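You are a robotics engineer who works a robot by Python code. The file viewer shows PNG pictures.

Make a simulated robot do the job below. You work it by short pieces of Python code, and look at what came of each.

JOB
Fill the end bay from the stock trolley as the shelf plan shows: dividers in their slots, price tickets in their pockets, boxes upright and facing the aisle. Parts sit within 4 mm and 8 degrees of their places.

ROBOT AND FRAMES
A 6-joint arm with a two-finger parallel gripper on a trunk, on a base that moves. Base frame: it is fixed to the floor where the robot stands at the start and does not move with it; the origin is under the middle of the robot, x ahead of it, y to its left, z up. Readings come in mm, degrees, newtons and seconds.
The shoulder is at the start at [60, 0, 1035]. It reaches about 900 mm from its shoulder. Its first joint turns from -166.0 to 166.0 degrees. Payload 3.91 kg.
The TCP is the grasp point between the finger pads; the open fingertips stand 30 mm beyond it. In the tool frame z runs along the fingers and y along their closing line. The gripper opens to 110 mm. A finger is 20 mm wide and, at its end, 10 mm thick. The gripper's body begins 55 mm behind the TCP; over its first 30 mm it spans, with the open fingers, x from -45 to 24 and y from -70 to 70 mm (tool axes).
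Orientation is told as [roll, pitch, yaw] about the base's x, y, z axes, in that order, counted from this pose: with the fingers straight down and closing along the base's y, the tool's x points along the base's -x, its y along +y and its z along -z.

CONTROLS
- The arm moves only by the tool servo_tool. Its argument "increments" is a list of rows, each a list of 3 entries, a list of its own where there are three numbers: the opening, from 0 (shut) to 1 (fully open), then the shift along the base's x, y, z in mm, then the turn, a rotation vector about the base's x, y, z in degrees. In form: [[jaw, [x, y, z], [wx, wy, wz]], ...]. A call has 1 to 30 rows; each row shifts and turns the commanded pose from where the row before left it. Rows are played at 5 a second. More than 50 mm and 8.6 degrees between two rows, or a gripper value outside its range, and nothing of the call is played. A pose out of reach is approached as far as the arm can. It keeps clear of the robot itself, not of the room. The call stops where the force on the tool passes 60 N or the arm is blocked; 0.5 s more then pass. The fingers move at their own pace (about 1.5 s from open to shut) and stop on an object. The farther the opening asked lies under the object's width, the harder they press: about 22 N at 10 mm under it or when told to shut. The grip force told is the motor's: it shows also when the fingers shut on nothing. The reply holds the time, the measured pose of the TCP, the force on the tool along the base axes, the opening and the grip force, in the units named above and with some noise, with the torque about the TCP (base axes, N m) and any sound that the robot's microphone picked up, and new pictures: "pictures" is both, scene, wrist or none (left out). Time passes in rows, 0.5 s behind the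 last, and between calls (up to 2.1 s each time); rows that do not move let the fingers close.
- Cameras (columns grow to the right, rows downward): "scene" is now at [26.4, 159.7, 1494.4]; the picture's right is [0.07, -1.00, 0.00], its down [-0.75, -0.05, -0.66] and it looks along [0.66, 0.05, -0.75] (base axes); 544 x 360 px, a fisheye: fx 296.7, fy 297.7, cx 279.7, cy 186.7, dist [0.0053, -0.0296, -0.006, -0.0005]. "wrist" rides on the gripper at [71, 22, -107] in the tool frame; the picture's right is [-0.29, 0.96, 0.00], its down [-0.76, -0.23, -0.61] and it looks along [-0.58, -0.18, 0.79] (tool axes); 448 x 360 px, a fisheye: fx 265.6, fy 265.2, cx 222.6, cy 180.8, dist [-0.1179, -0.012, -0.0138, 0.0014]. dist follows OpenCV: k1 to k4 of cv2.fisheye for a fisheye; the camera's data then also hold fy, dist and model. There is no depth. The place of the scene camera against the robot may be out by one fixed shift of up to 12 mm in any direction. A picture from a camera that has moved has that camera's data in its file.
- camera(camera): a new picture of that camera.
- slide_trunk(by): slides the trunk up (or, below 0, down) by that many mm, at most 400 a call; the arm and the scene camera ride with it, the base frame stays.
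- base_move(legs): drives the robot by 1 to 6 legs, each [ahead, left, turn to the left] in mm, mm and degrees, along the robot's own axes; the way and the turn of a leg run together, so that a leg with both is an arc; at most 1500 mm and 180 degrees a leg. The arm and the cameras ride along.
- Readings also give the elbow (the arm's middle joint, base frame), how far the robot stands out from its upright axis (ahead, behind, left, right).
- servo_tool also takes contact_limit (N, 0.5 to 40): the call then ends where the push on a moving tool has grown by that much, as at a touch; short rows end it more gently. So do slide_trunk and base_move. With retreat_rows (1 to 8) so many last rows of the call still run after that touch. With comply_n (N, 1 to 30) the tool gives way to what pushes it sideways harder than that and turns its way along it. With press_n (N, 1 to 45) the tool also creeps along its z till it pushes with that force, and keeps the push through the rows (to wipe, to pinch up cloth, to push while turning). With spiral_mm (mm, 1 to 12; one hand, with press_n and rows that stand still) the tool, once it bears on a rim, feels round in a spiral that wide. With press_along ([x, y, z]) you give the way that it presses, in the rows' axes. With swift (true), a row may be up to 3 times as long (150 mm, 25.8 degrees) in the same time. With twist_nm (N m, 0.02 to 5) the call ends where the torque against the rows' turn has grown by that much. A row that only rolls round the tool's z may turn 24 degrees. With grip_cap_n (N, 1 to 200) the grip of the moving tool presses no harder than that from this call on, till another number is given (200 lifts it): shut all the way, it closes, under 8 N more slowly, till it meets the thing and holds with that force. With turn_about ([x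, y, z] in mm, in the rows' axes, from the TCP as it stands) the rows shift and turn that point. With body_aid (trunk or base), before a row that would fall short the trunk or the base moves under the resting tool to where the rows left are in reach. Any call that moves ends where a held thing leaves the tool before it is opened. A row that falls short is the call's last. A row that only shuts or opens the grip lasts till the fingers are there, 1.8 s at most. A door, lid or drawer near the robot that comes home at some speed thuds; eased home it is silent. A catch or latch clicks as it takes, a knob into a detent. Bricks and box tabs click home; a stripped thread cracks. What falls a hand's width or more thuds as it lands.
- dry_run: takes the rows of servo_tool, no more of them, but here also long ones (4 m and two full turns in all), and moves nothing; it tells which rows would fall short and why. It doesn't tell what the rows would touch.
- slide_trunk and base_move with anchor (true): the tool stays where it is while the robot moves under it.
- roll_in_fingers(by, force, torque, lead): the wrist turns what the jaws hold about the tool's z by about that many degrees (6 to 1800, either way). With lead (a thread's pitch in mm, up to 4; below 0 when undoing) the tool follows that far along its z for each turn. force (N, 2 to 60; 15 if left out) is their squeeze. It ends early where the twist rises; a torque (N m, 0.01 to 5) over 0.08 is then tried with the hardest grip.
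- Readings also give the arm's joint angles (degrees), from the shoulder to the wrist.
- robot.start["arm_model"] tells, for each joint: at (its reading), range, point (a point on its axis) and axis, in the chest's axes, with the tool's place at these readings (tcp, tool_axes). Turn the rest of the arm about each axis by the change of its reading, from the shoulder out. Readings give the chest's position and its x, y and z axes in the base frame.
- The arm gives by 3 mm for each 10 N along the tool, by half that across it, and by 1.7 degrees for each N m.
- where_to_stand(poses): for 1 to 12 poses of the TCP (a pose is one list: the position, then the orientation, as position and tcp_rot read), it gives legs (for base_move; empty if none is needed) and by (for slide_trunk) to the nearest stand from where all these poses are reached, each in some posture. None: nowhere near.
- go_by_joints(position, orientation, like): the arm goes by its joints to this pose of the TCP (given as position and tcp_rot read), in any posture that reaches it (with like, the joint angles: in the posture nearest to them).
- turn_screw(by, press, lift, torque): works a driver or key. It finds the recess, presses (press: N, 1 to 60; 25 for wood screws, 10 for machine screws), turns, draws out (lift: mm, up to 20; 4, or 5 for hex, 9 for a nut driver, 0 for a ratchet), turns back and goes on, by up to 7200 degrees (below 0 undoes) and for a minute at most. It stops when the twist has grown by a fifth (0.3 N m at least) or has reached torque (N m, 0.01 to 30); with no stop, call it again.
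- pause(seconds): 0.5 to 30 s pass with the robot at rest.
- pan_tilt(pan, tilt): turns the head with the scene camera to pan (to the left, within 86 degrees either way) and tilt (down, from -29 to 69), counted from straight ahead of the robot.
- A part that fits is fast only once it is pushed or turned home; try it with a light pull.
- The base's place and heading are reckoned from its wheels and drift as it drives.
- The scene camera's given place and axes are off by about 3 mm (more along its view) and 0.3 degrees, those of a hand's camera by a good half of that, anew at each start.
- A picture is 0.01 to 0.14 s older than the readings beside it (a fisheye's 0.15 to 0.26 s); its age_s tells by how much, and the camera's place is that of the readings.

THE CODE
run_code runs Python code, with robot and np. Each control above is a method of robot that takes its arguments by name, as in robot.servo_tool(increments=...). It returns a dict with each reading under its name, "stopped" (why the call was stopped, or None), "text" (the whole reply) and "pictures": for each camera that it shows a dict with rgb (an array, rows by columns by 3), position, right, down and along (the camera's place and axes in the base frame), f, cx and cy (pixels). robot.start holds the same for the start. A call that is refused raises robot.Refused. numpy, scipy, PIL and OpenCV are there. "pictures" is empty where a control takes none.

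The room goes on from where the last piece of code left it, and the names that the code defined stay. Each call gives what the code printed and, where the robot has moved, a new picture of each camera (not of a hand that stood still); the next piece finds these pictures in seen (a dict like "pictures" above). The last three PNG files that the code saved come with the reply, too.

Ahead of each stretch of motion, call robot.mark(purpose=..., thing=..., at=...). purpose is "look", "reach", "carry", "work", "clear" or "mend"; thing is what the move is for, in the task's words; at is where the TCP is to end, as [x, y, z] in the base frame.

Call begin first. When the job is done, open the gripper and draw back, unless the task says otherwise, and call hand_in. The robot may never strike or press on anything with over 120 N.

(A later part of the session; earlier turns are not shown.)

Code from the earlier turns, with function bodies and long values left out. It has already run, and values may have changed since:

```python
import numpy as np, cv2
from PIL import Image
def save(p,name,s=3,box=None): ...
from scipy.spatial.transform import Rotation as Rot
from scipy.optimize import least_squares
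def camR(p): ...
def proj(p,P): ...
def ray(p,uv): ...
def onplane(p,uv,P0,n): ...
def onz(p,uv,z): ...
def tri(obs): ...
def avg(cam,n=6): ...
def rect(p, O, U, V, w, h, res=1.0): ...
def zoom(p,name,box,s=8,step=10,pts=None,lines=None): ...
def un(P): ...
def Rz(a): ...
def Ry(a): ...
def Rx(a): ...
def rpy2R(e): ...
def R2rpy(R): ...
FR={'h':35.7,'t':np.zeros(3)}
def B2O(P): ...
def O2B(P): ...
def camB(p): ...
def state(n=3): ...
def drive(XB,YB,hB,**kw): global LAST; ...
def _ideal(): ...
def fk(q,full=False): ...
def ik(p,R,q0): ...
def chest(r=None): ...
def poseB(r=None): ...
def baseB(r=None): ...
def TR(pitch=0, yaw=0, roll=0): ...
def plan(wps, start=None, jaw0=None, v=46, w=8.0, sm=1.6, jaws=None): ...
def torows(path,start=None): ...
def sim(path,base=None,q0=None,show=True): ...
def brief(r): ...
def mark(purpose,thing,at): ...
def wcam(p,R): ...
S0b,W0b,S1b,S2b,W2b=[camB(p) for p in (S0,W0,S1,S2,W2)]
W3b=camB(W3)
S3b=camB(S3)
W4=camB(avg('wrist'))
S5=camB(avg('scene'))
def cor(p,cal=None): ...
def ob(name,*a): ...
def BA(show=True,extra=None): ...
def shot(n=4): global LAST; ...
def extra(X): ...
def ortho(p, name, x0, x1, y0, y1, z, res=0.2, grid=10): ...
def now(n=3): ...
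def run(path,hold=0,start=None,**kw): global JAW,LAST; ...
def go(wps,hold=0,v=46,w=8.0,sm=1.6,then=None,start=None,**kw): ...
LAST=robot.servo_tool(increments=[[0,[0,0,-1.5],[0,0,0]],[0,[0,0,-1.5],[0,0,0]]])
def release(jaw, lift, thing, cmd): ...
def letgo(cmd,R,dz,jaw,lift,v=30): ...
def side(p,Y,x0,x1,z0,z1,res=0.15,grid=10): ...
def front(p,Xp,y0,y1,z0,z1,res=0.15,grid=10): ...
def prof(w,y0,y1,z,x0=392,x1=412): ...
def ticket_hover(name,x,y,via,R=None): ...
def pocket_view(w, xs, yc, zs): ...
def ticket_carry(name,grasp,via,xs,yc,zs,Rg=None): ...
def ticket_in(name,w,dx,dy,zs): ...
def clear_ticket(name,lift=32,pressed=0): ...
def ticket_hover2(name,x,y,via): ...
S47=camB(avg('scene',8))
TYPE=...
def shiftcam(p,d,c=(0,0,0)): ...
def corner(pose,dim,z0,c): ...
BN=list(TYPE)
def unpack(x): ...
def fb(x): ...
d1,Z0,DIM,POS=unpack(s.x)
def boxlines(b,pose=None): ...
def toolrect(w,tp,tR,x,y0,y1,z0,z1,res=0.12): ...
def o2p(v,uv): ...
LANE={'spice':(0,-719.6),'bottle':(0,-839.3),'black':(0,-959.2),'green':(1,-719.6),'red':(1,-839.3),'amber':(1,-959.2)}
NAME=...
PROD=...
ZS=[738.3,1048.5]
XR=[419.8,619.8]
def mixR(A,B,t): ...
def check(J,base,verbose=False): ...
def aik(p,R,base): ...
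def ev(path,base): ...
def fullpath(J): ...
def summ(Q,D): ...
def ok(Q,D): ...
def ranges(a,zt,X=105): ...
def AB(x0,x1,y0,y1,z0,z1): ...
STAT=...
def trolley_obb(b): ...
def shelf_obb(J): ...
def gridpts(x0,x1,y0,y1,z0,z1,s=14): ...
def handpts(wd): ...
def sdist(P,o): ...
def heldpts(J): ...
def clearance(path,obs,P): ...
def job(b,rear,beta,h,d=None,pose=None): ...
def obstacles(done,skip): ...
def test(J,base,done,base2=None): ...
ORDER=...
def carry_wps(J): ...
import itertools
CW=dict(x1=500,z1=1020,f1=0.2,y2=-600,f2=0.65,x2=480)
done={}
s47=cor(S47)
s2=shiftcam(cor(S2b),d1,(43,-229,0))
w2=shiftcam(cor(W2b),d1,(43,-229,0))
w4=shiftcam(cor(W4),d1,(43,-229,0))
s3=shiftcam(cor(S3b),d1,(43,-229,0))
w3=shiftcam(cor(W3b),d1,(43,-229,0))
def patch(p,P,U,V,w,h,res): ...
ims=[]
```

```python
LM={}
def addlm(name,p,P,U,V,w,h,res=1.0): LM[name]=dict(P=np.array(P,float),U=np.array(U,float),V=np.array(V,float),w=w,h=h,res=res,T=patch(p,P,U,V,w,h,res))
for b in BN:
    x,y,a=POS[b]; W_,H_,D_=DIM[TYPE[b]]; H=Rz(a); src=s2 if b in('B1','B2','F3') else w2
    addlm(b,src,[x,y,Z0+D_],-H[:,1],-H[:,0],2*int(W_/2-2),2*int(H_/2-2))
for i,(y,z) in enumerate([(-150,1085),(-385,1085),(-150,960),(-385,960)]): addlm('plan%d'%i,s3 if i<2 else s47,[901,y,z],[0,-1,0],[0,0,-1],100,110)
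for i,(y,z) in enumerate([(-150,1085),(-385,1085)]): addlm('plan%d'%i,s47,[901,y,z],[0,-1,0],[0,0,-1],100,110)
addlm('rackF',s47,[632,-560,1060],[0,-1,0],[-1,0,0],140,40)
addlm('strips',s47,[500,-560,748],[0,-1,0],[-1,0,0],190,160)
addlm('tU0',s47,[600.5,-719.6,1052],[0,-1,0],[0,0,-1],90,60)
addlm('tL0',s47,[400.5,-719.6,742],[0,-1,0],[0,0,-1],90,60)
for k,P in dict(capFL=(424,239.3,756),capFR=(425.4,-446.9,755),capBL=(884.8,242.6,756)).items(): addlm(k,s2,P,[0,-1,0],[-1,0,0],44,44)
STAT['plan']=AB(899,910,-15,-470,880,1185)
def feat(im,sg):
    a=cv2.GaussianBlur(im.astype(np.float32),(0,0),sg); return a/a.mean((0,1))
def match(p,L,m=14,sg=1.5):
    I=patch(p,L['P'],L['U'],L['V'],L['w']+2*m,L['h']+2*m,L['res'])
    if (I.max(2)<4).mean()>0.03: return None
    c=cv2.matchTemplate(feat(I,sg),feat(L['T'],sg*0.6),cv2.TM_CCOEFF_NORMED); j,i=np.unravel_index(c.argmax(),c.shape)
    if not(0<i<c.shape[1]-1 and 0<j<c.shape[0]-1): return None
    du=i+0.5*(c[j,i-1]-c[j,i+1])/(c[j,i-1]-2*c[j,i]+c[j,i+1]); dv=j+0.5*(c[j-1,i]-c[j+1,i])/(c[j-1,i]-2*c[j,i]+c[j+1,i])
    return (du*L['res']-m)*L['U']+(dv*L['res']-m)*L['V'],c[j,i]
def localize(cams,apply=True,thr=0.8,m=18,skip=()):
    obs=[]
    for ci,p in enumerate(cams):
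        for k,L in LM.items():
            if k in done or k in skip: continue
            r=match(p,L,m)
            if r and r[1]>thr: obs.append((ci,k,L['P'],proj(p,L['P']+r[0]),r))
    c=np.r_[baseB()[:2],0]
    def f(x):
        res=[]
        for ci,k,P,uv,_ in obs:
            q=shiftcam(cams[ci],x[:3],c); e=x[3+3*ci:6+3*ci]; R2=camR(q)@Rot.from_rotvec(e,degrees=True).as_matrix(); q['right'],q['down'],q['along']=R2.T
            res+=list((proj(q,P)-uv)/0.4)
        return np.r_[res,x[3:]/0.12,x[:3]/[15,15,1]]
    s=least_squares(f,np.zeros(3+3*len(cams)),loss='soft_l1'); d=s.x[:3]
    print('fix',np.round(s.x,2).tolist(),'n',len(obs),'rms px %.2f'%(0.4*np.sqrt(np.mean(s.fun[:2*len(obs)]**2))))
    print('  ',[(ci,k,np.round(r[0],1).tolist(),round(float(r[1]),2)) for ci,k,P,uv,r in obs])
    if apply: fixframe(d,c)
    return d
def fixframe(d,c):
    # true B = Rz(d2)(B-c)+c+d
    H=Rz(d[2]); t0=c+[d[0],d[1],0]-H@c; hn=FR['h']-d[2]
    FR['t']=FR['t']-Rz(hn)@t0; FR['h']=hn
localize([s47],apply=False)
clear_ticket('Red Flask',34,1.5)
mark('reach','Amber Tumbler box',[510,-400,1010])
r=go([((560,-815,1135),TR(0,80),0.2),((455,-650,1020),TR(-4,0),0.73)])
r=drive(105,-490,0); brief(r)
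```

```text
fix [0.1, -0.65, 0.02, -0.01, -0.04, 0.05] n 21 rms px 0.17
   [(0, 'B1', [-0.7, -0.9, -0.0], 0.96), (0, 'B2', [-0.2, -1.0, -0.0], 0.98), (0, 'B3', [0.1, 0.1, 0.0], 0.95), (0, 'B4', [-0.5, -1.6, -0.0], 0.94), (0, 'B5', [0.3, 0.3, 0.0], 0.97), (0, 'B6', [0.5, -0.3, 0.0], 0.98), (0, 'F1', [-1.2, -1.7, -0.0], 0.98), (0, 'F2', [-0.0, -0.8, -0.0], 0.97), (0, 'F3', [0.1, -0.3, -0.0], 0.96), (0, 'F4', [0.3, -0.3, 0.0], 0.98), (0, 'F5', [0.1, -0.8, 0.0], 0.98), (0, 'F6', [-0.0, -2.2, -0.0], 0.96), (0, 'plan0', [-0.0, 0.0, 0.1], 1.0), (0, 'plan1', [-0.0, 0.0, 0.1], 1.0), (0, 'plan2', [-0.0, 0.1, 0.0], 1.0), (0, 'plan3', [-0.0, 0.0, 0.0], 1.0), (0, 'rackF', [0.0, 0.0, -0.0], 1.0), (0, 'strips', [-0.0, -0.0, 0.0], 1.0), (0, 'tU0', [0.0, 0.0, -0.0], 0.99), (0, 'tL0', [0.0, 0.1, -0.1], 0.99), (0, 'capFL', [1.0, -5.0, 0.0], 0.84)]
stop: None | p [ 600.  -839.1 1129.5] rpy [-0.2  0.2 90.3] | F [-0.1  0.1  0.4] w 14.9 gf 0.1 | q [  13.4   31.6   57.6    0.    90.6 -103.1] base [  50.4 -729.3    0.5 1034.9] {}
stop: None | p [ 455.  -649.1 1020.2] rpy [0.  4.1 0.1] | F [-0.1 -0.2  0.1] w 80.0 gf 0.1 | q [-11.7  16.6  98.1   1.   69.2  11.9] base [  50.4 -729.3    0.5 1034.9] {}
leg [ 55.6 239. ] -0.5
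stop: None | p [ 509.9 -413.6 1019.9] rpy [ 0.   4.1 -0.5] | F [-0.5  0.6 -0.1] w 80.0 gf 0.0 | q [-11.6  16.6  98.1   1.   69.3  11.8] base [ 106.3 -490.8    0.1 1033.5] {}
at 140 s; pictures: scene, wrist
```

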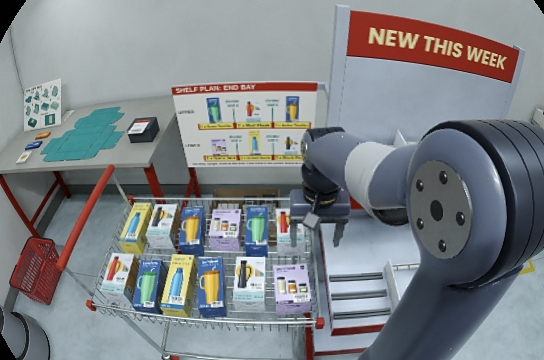

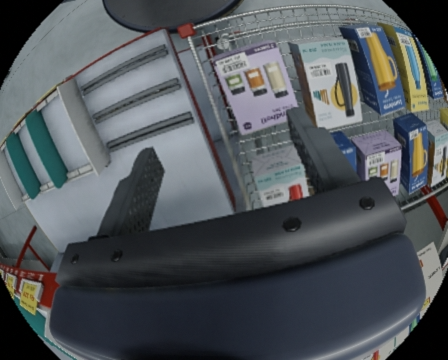

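```python
def both(n=5):
    return cor(camB(avg('scene',n))),cor(shot(n))
s,w=both()
localize([s],apply=False); localize([w],apply=False); localize([s,w])
s,w=both(3); print(baseB(),w['tp'])
Ls=[([409+200*lv,y,ZS[lv]+60],[589+200*lv,y,ZS[lv]+60]) for lv in (0,1) for y in (-779.2,-899.2)]+[([403,-480,746],[403,-1039,746]),([603,-480,1056],[603,-1039,1056]),([603,-480,994],[603,-1039,994]),([409,-659.5,795],[589,-659.5,795]),([409,-1019.5,795],[589,-1019.5,795])]
zoom(w,'a.png',(0,0,448,310),3,step=20,lines=Ls+sum([boxlines(b)[:4] for b in BN],[]))
```

```text
fix [0.3, 1.17, -0.1, -0.07, -0.01, 0.01] n 16 rms px 0.23
   [(0, 'B1', [0.4, 0.7, 0.0], 0.98), (0, 'B2', [0.6, 0.3, 0.0], 0.98), (0, 'B3', [0.4, 0.4, 0.0], 0.96), (0, 'B4', [0.7, -0.5, 0.0], 0.94), (0, 'B5', [1.2, 0.0, 0.0], 0.97), (0, 'F1', [-1.3, -0.6, -0.0], 0.99), (0, 'F2', [-0.4, -0.7, -0.0], 0.98), (0, 'F3', [0.1, -0.3, -0.0], 0.96), (0, 'F4', [0.3, -0.9, 0.0], 0.97), (0, 'F5', [0.3, -1.0, 0.0], 0.98), (0, 'F6', [0.3, -2.1, 0.0], 0.95), (0, 'plan0', [-0.0, 0.3, 1.7], 0.98), (0, 'plan1', [-0.0, 0.3, 1.2], 0.98), (0, 'plan2', [-0.0, 0.5, 0.7], 0.87), (0, 'strips', [0.2, 1.9, -0.0], 0.95), (0, 'capFL', [0.5, -1.8, 0.0], 0.89)]
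fix [-0.18, 0.46, -0.17, -0.01, -0.07, -0.04] n 6 rms px 0.70
   [(0, 'B3', [-0.4, 3.6, 0.0], 0.95), (0, 'F3', [-0.8, 2.5, 0.0], 0.96), (0, 'F4', [-0.8, 2.0, 0.0], 0.98), (0, 'F5', [-0.7, 1.1, 0.0], 0.98), (0, 'F6', [0.1, 0.1, 0.0], 0.87), (0, 'strips', [1.7, 5.0, -0.0], 0.87)]
fix [0.04, 0.71, -0.13, -0.06, -0.06, -0.0, -0.02, -0.13, -0.04] n 22 rms px 0.42
   [(0, 'B1', [0.4, 0.7, 0.0], 0.98), (0, 'B2', [0.6, 0.3, 0.0], 0.98), (0, 'B3', [0.4, 0.4, 0.0], 0.96), (0, 'B4', [0.7, -0.5, 0.0], 0.94), (0, 'B5', [1.2, 0.0, 0.0], 0.97), (0, 'F1', [-1.3, -0.6, -0.0], 0.99), (0, 'F2', [-0.4, -0.7, -0.0], 0.98), (0, 'F3', [0.1, -0.3, -0.0], 0.96), (0, 'F4', [0.3, -0.9, 0.0], 0.97), (0, 'F5', [0.3, -1.0, 0.0], 0.98), (0, 'F6', [0.3, -2.1, 0.0], 0.95), (0, 'plan0', [-0.0, 0.3, 1.7], 0.98), (0, 'plan1', [-0.0, 0.3, 1.2], 0.98), (0, 'plan2', [-0.0, 0.5, 0.7], 0.87), (0, 'strips', [0.2, 1.9, -0.0], 0.95), (0, 'capFL', [0.5, -1.8, 0.0], 0.89), (1, 'B3', [-0.4, 3.6, 0.0], 0.95), (1, 'F3', [-0.8, 2.5, 0.0], 0.96), (1, 'F4', [-0.8, 2.0, 0.0], 0.98), (1, 'F5', [-0.7, 1.1, 0.0], 0.98), (1, 'F6', [0.1, 0.1, 0.0], 0.87), (1, 'strips', [1.7, 5.0, -0.0], 0.87)]
[ 106.3 -490.    -0.  1033.5] [ 509.8 -413.6 1019.5]
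at 140 s; pictures: a.png
```

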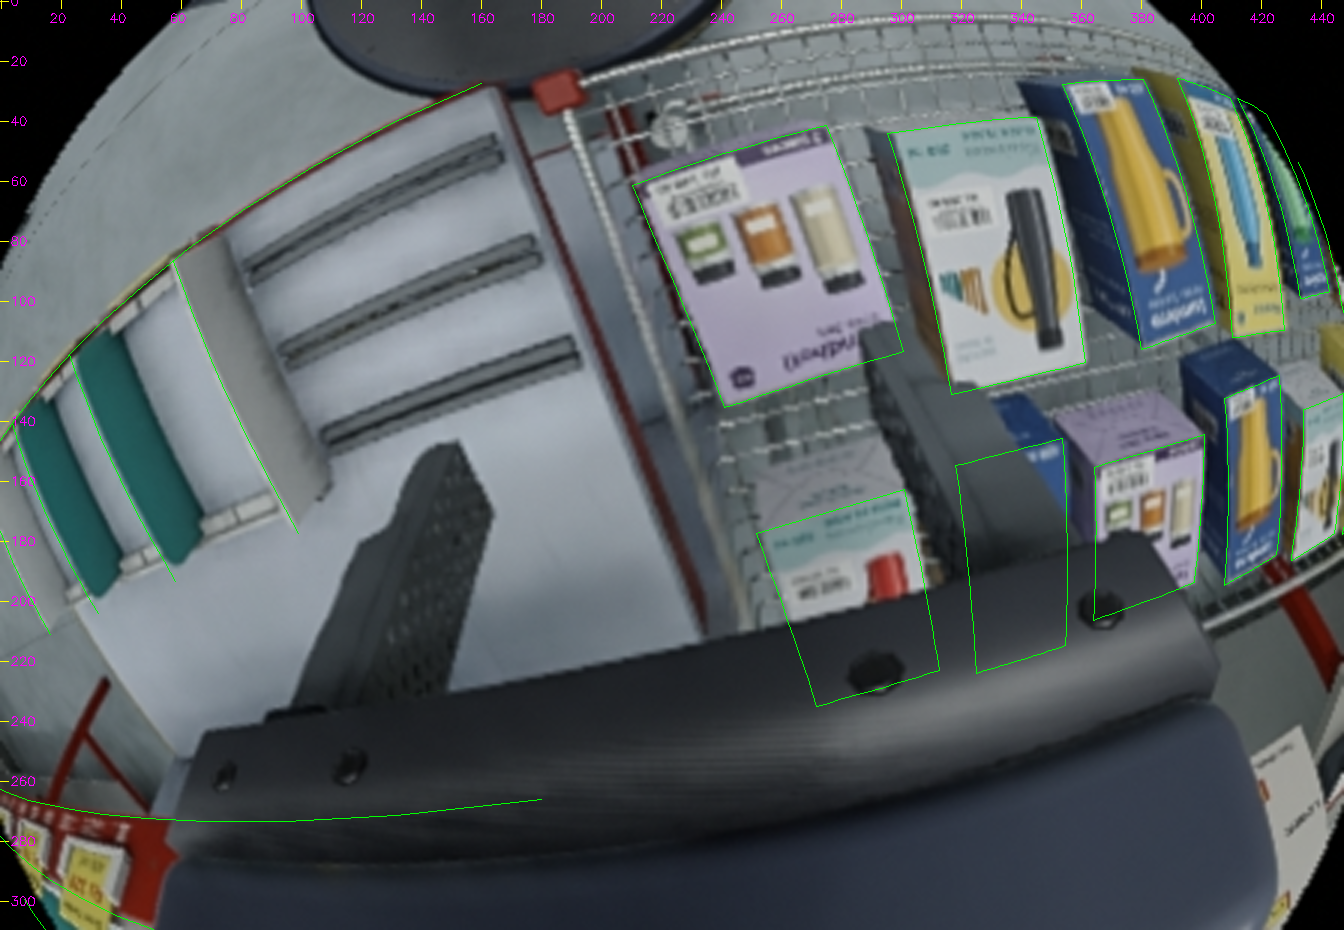

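```python
from scipy.optimize import minimize
def handmask(w,wd):
    m=np.zeros((360,448),np.uint8)
    for P in [gridpts(-13,13,sg*(wd/2-2),sg*(wd/2+17),-55,32,8) for sg in (1,-1)]:
        uv=proj(w,w['tp']+P@w['tR'].T); uv=uv[uv[:,0]>-1e3]; cv2.fillConvexPoly(m,cv2.convexHull(uv.astype(np.int32)),1)
    cv2.fillPoly(m,[np.array([[60,238],[385,170],[448,170],[448,360],[40,360]])],1)
    m|=(w['rgb'].max(2)<6).astype(np.uint8); return cv2.dilate(m,np.ones((5,5),np.uint8))
def boxfit(w,b,wd,name='a.png'):
    L=LM[b]; W_,H_,D_=DIM[TYPE[b]]; T=cv2.GaussianBlur(L['T'].astype(np.float32),(0,0),0.6); M=dict(w); M['rgb']=handmask(w,wd)*255
    def get(p,x,ww=L['w'],hh=L['h'],res=1.0):
        H=Rz(POS[b][2]+x[2]); return patch(p,[POS[b][0]+x[0],POS[b][1]+x[1],Z0+D_],-H[:,1],-H[:,0],ww,hh,res)
    wb=dict(w); wb['rgb']=cv2.GaussianBlur(w['rgb'],(0,0),1.6).astype(np.float32)
    mk=cv2.erode((get(M,[0,0,0])<10).astype(np.uint8),np.ones((7,7),np.uint8),borderValue=1)>0
    def cost(x):
        I=get(wb,x)[mk]; t=T[mk]; I=I/I.mean(0)-1; t=t/t.mean(0)-1
        return 1-(I*t).sum()/np.sqrt((I*I).sum()*(t*t).sum())
    s=minimize(cost,[0,0,0],method='Nelder-Mead',options=dict(initial_simplex=np.array([[0,0,0],[2,0,0],[0,2,0],[0,0,1.]]),xatol=0.05,fatol=1e-5))
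    x=s.x; res=0.25; ww,hh=170,210; im=np.ascontiguousarray(get(w,x,ww,hh,res))
    cv2.rectangle(im,(int((ww-W_)/2/res),int((hh-H_)/2/res)),(int((ww+W_)/2/res),int((hh+H_)/2/res)),(0,255,0),1)
    for k in range(-80,81,10): u=int((ww/2+k)/res); cv2.line(im,(u,0),(u,8),(255,255,0),1); cv2.putText(im,str(k),(u-10,22),0,0.4,(255,0,255),1)
    Image.fromarray(im).save(name); print(b,'offset',np.round(x,2).tolist(),'ncc %.3f'%(1-s.fun),'seen %.2f'%mk.mean()); return POS[b]+x,1-s.fun
def safe(pa,st):
    rows=torows(pa,st)
    if len(rows)>30:
        rows=[]; sub=pa[1::2] if len(pa)%2==0 else pa[::2]; rows=torows(sub,st)
    t=robot.dry_run(increments=rows)['text']
    if 'every row' not in t: print('DRY:',t); return False
    return True
def reach_box(args,via=()):
    J=job(*args); J['args']=args; hov=J['g']+[-4,0,60]
    mark('reach',J['name'],J['g']); st=now()
    pa=plan(list(via)+[(hov+[-3,0,22],J['Rg'],J['open']),(hov,J['Rg'],J['open'],16)],start=st)
    print('clear',clearance(pa,obstacles(done,None),handpts(J['open']*110)),summ(*ev(pa,baseB())))
    if not safe(pa,st): return None
    r=run(pa,start=st); w=cor(shot(4)); pose,q=boxfit(w,J['b'],r['grip_width'])
    J2=job(*args,pose=pose); J2['args']=args; J2['w']=w; print('tp',w['tp'],'grasp',J2['g']); return J2
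J=reach_box(('F4',1,20,105),via=[((545,-250,900),TR(-14,4),None)])
```

```text
clear {} D 416..591 J4max 98 J5 10 J6 67..76 J7 27 step 8
stop: None | p [ 562.3 -136.2  804.8] rpy [ 0.1 19.9  7.2] | F [ 0.3 -0.5  0.4] w 80.0 gf 0.0 | q [-37.6  66.8  55.9  10.4  74.6  26.3] base [ 106.3 -490.    -0.  1035.8] {}
F4 offset [-7.69, -3.23, -0.17] ncc 0.922 seen 0.80
tp [ 563.2 -137.7  803.2] grasp [ 557.7 -139.7  745.1]
at 143 s; pictures: scene, wrist, a.png
```

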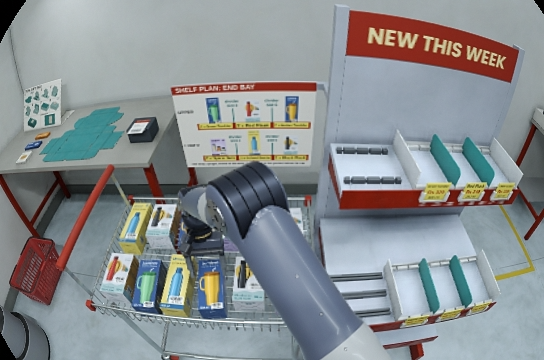

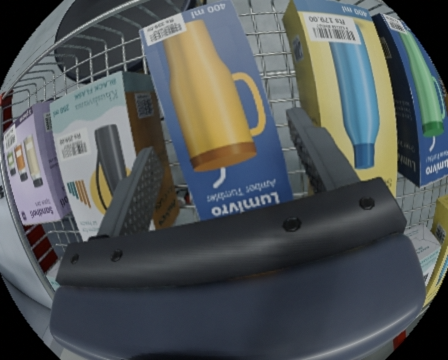

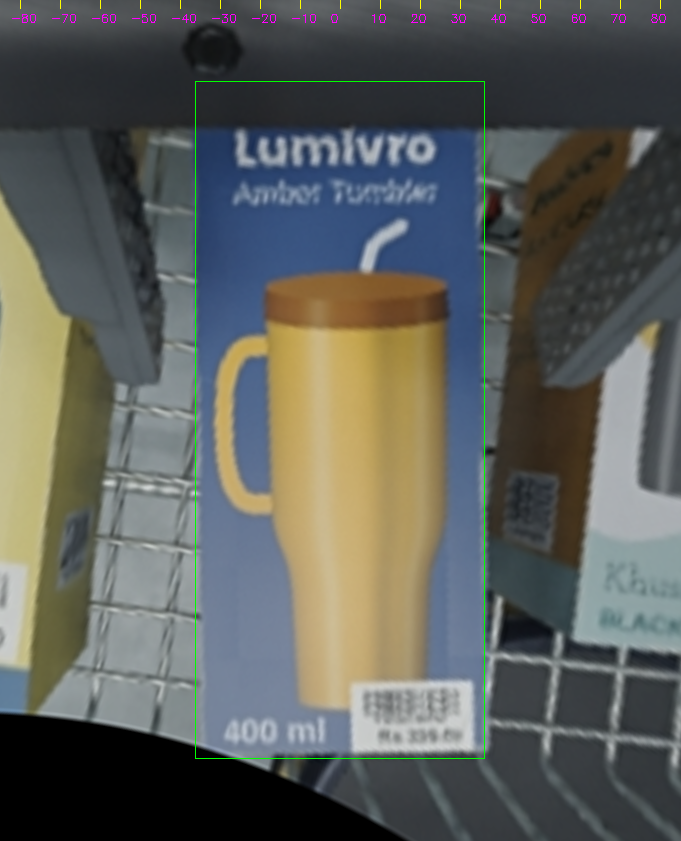

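```python
w=cor(shot(4)); print(w['tp'],R2rpy(w['tR']),w['age_s']); pose,q=boxfit(w,'F4',80)
for b in ('F3','F5','F6'): boxfit(w,b,80,'x.png')
zoom(w,'b.png',(0,0,448,260),3,step=20,lines=sum([boxlines(b) for b in ('F2','F3','F4','F5','F6')],[]))
s=cor(camB(avg('scene',4))); localize([s],apply=False)
tp,tR=w['tp'],w['tR']
zoom(s,'c.png',(165,190,265,300),10,lines=boxlines('F4')[:4],pts=[tp+tR@np.array([x,y,30]) for x in(-10,10) for y in (-50,-40,40,50)])
print(LAST['chest position'],LAST['chest axes'])
```

```text
[ 563.2 -137.7  803.2] [ 0. 20.  7.] 0.156
F4 offset [-7.69, -3.23, -0.17] ncc 0.922 seen 0.80
F3 offset [3.58, 0.58, 0.05] ncc 0.934 seen 0.64
F5 offset [2.36, 5.46, -0.01] ncc 0.965 seen 0.64
F6 offset [2.28, 10.94, 0.44] ncc 0.784 seen 1.00
fix [-0.0, -2.68, -0.02, -0.08, -0.09, 0.1] n 13 rms px 0.54
   [(0, 'B1', [0.8, 1.4, 0.0], 0.98), (0, 'B2', [1.1, 1.3, 0.0], 0.98), (0, 'F1', [-0.2, 0.6, 0.0], 0.99), (0, 'F2', [0.7, 0.8, 0.0], 0.98), (0, 'F4', [-3.3, -1.3, -0.0], 0.96), (0, 'plan0', [-0.0, 2.1, 1.5], 0.98), (0, 'plan1', [-0.0, 2.6, 1.3], 0.99), (0, 'plan2', [-0.0, 2.1, 0.7], 0.88), (0, 'plan3', [-0.0, 2.5, 3.3], 0.92), (0, 'rackF', [3.1, 6.0, -0.0], 0.9), (0, 'tU0', [-0.0, 1.1, 0.5], 0.92), (0, 'tL0', [-0.0, 0.1, 2.2], 0.87), (0, 'capFL', [2.1, -0.9, 0.0], 0.9)]
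[370.8, -334.4, 1035.8] [[0.8101, 0.5862, -0.0009], [-0.5863, 0.8101, -0.0014], [-0.0001, 0.0017, 1.0]]
at 143 s; pictures: x.png, b.png, c.png
```

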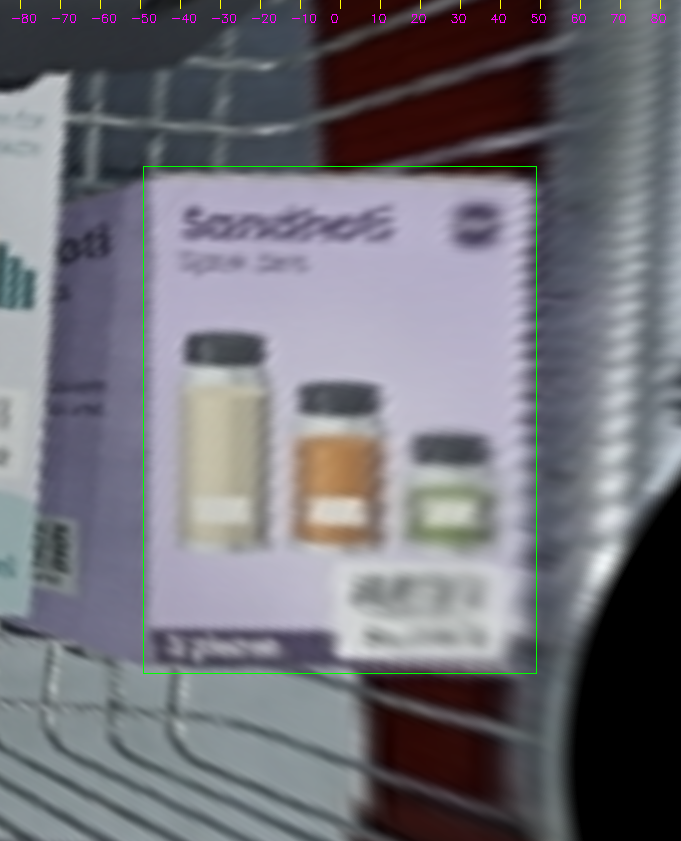

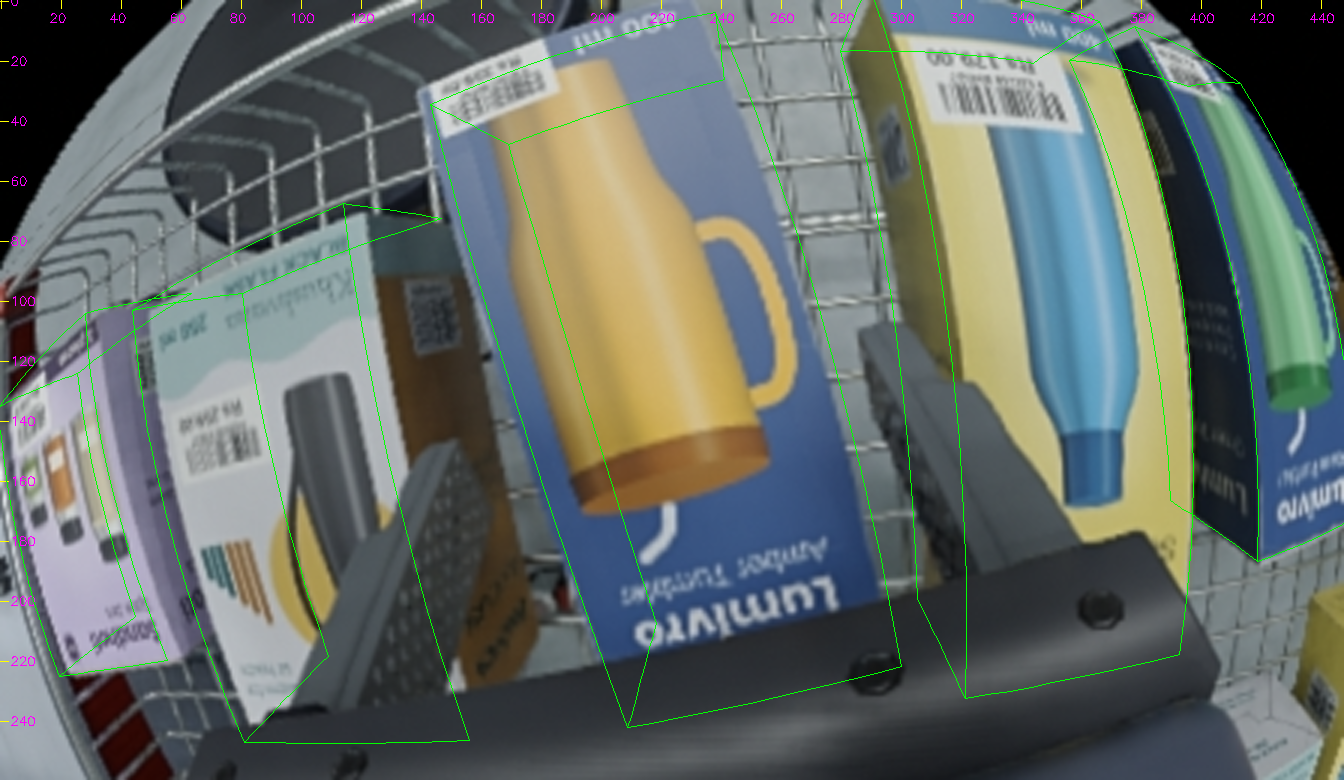

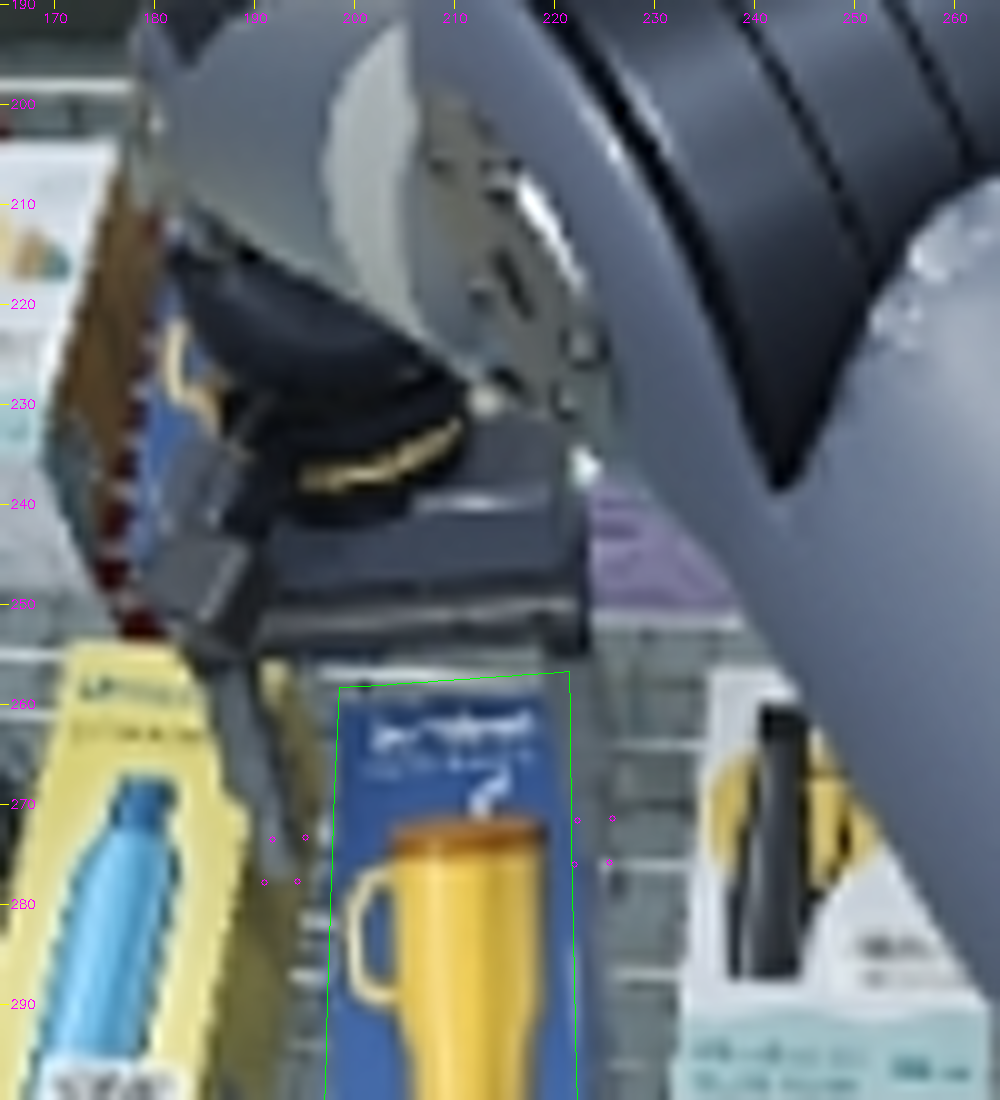

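```python
Image.fromarray(np.hstack([ortho(p,None,430,660,-60,-230,750,0.33,grid=20) for p in (w2,s47,s)])).save('a.png')
Image.fromarray(np.hstack([ortho(w,None,430,660,20,-320,z,0.33,grid=20) for z in (746,)])).save('b.png')
print(LAST['text'])
```

```text
clock: 142.8
position: [535.2, 217.3, 804.8]
tcp_rot: [0.1, 19.9, 43.0]
contact_force: [0.5, -0.2, 0.4]
ft_torque: [-0.02, 0.02, 0.0]
grip_width: 80.0
gripper_force: 0.0
joint angles: [-37.6, 66.8, 0.0, 55.9, 10.4, 74.6, 26.3]
elbow: [508.2, 8.2, 1207.6]
joints allow a turn about the tool's z of: [140.0, -190.0]
trunk travel left (down, up): [-475.0, 115.0]
robot x, y, heading: [372.7, -336.5, 35.8]
stands out: [591.0, 296.0, 416.0, 296.0]
chest position: [370.8, -334.4, 1035.8]
chest axes: [[0.8101, 0.5862, -0.0009], [-0.5863, 0.8101, -0.0014], [-0.0001, 0.0017, 1.0]]
head pan, tilt: [0.0, 41.9]
at 143 s; pictures: a.png, b.png
```

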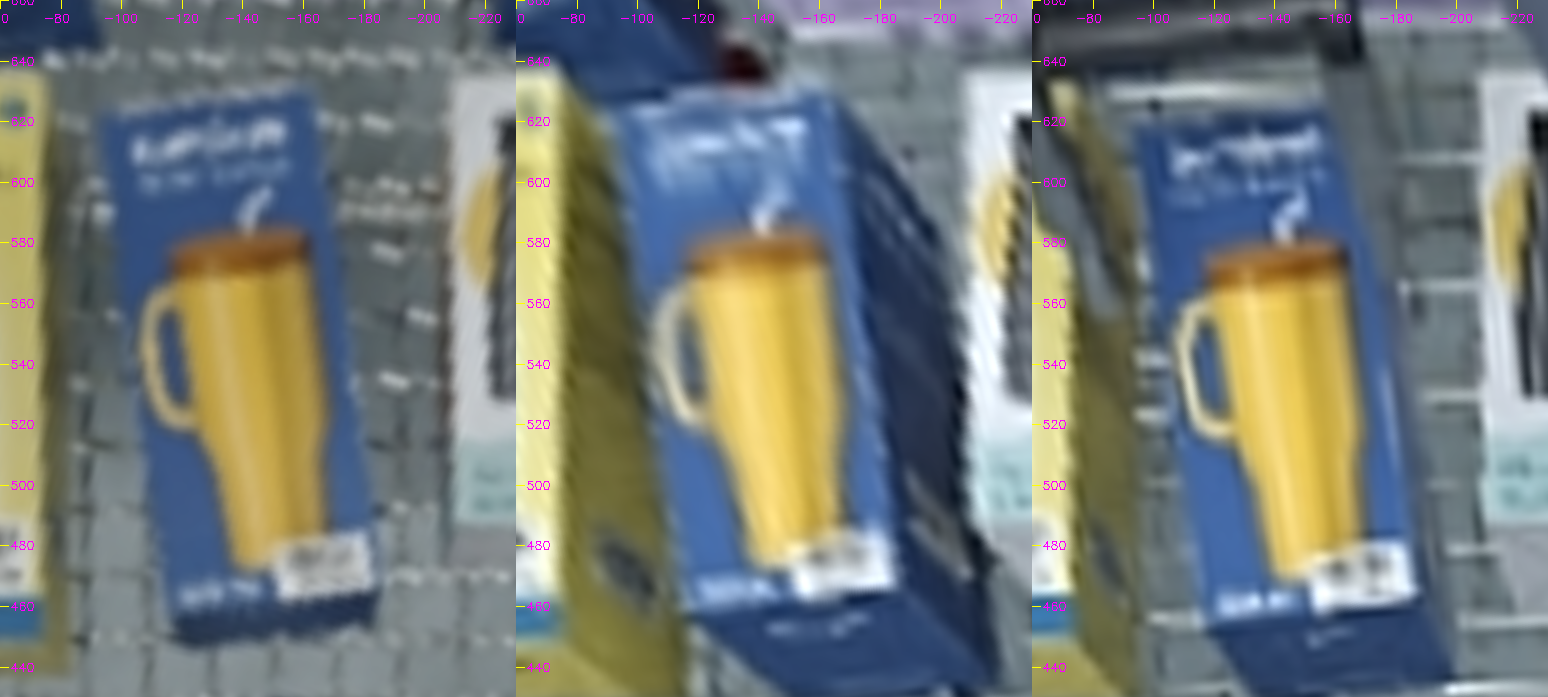

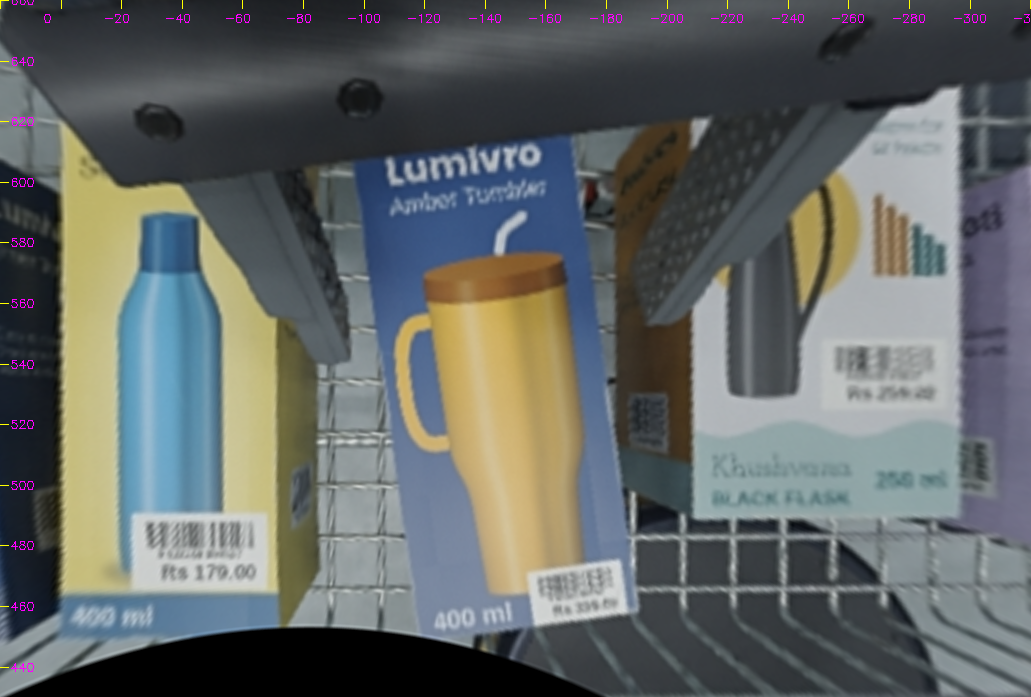

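```python
print(s['age_s'],w['age_s'])
LAST=robot.pause(seconds=1.0); brief(LAST)
s,w=both(4)
Image.fromarray(np.hstack([ortho(s,None,410,660,-60,-230,750,0.33,grid=20),ortho(w,None,410,660,20,-320,746,0.33,grid=20)])).save('b.png')
```

```text
0.192 0.156
stop: None | p [ 562.5 -136.6  804.9] rpy [ 0.2 19.9  7.2] | F [0.1 0.1 1. ] w 80.0 gf 0.1 | q [-37.6  66.8  56.   10.4  74.5  26.2] base [ 106.4 -490.    -0.  1035.8] {}
at 144 s; pictures: scene, wrist, b.png
```

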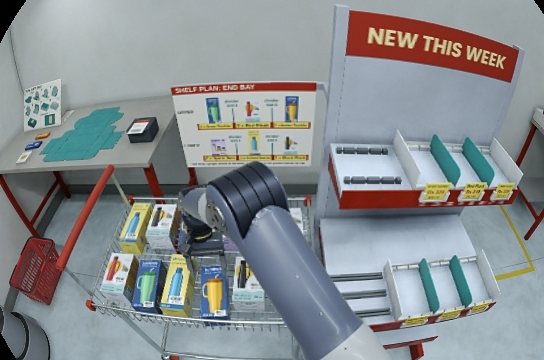

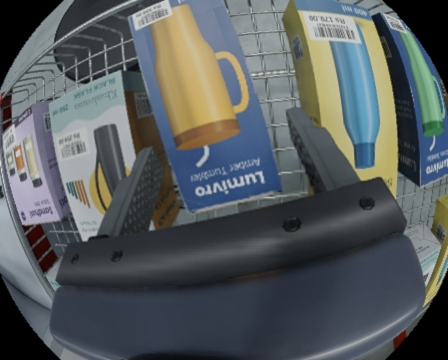

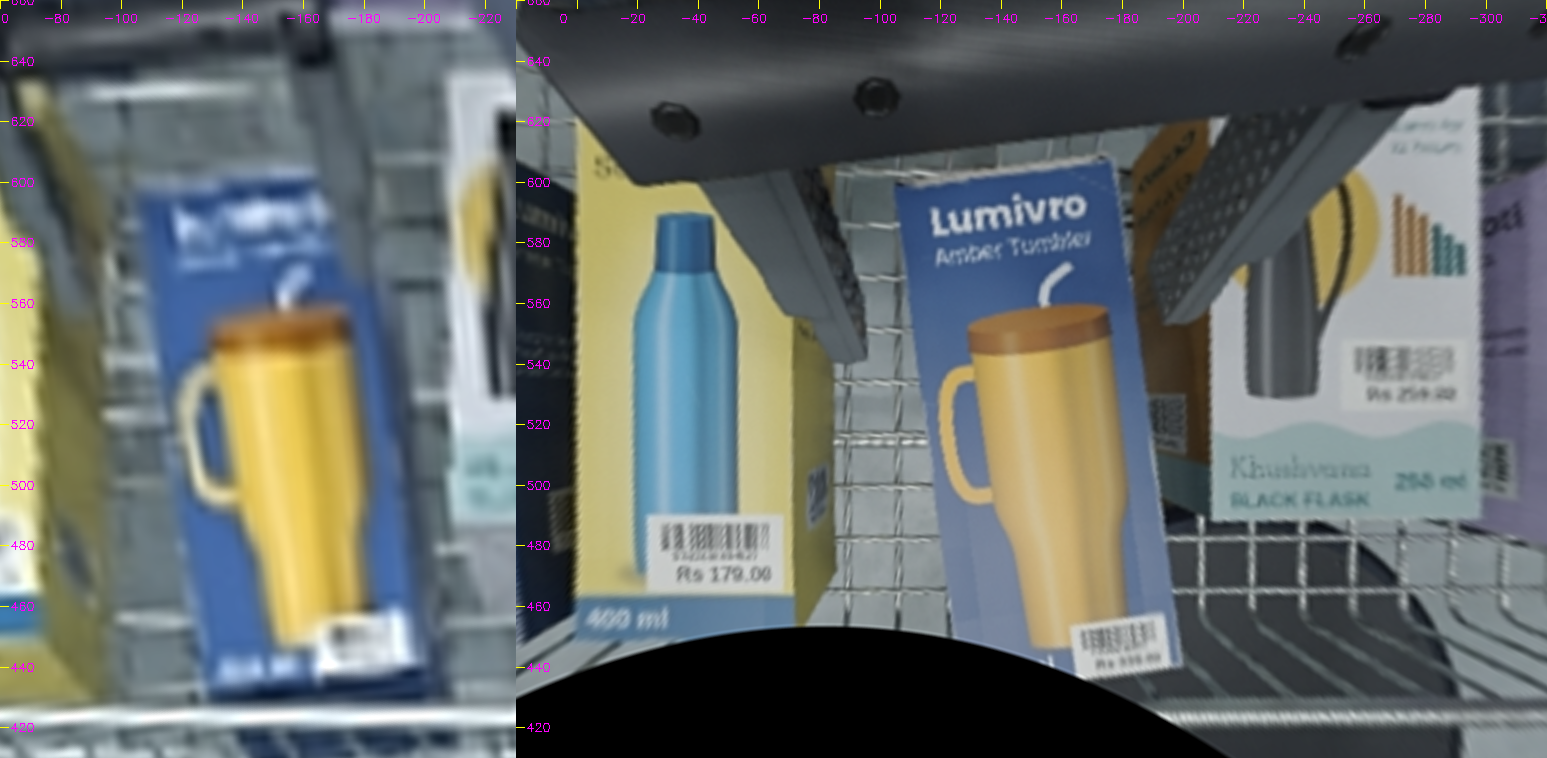

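```python
WH1=w; print(w['position'])
zoom(w,'a.png',(0,50,200,255),7)
zoom(w,'b.png',(265,0,448,200),7)
zoom(w,'c.png',(115,0,305,225),6)
```

```text
[ 529.7 -119.8  925.3]
at 144 s; pictures: a.png, b.png, c.png
```

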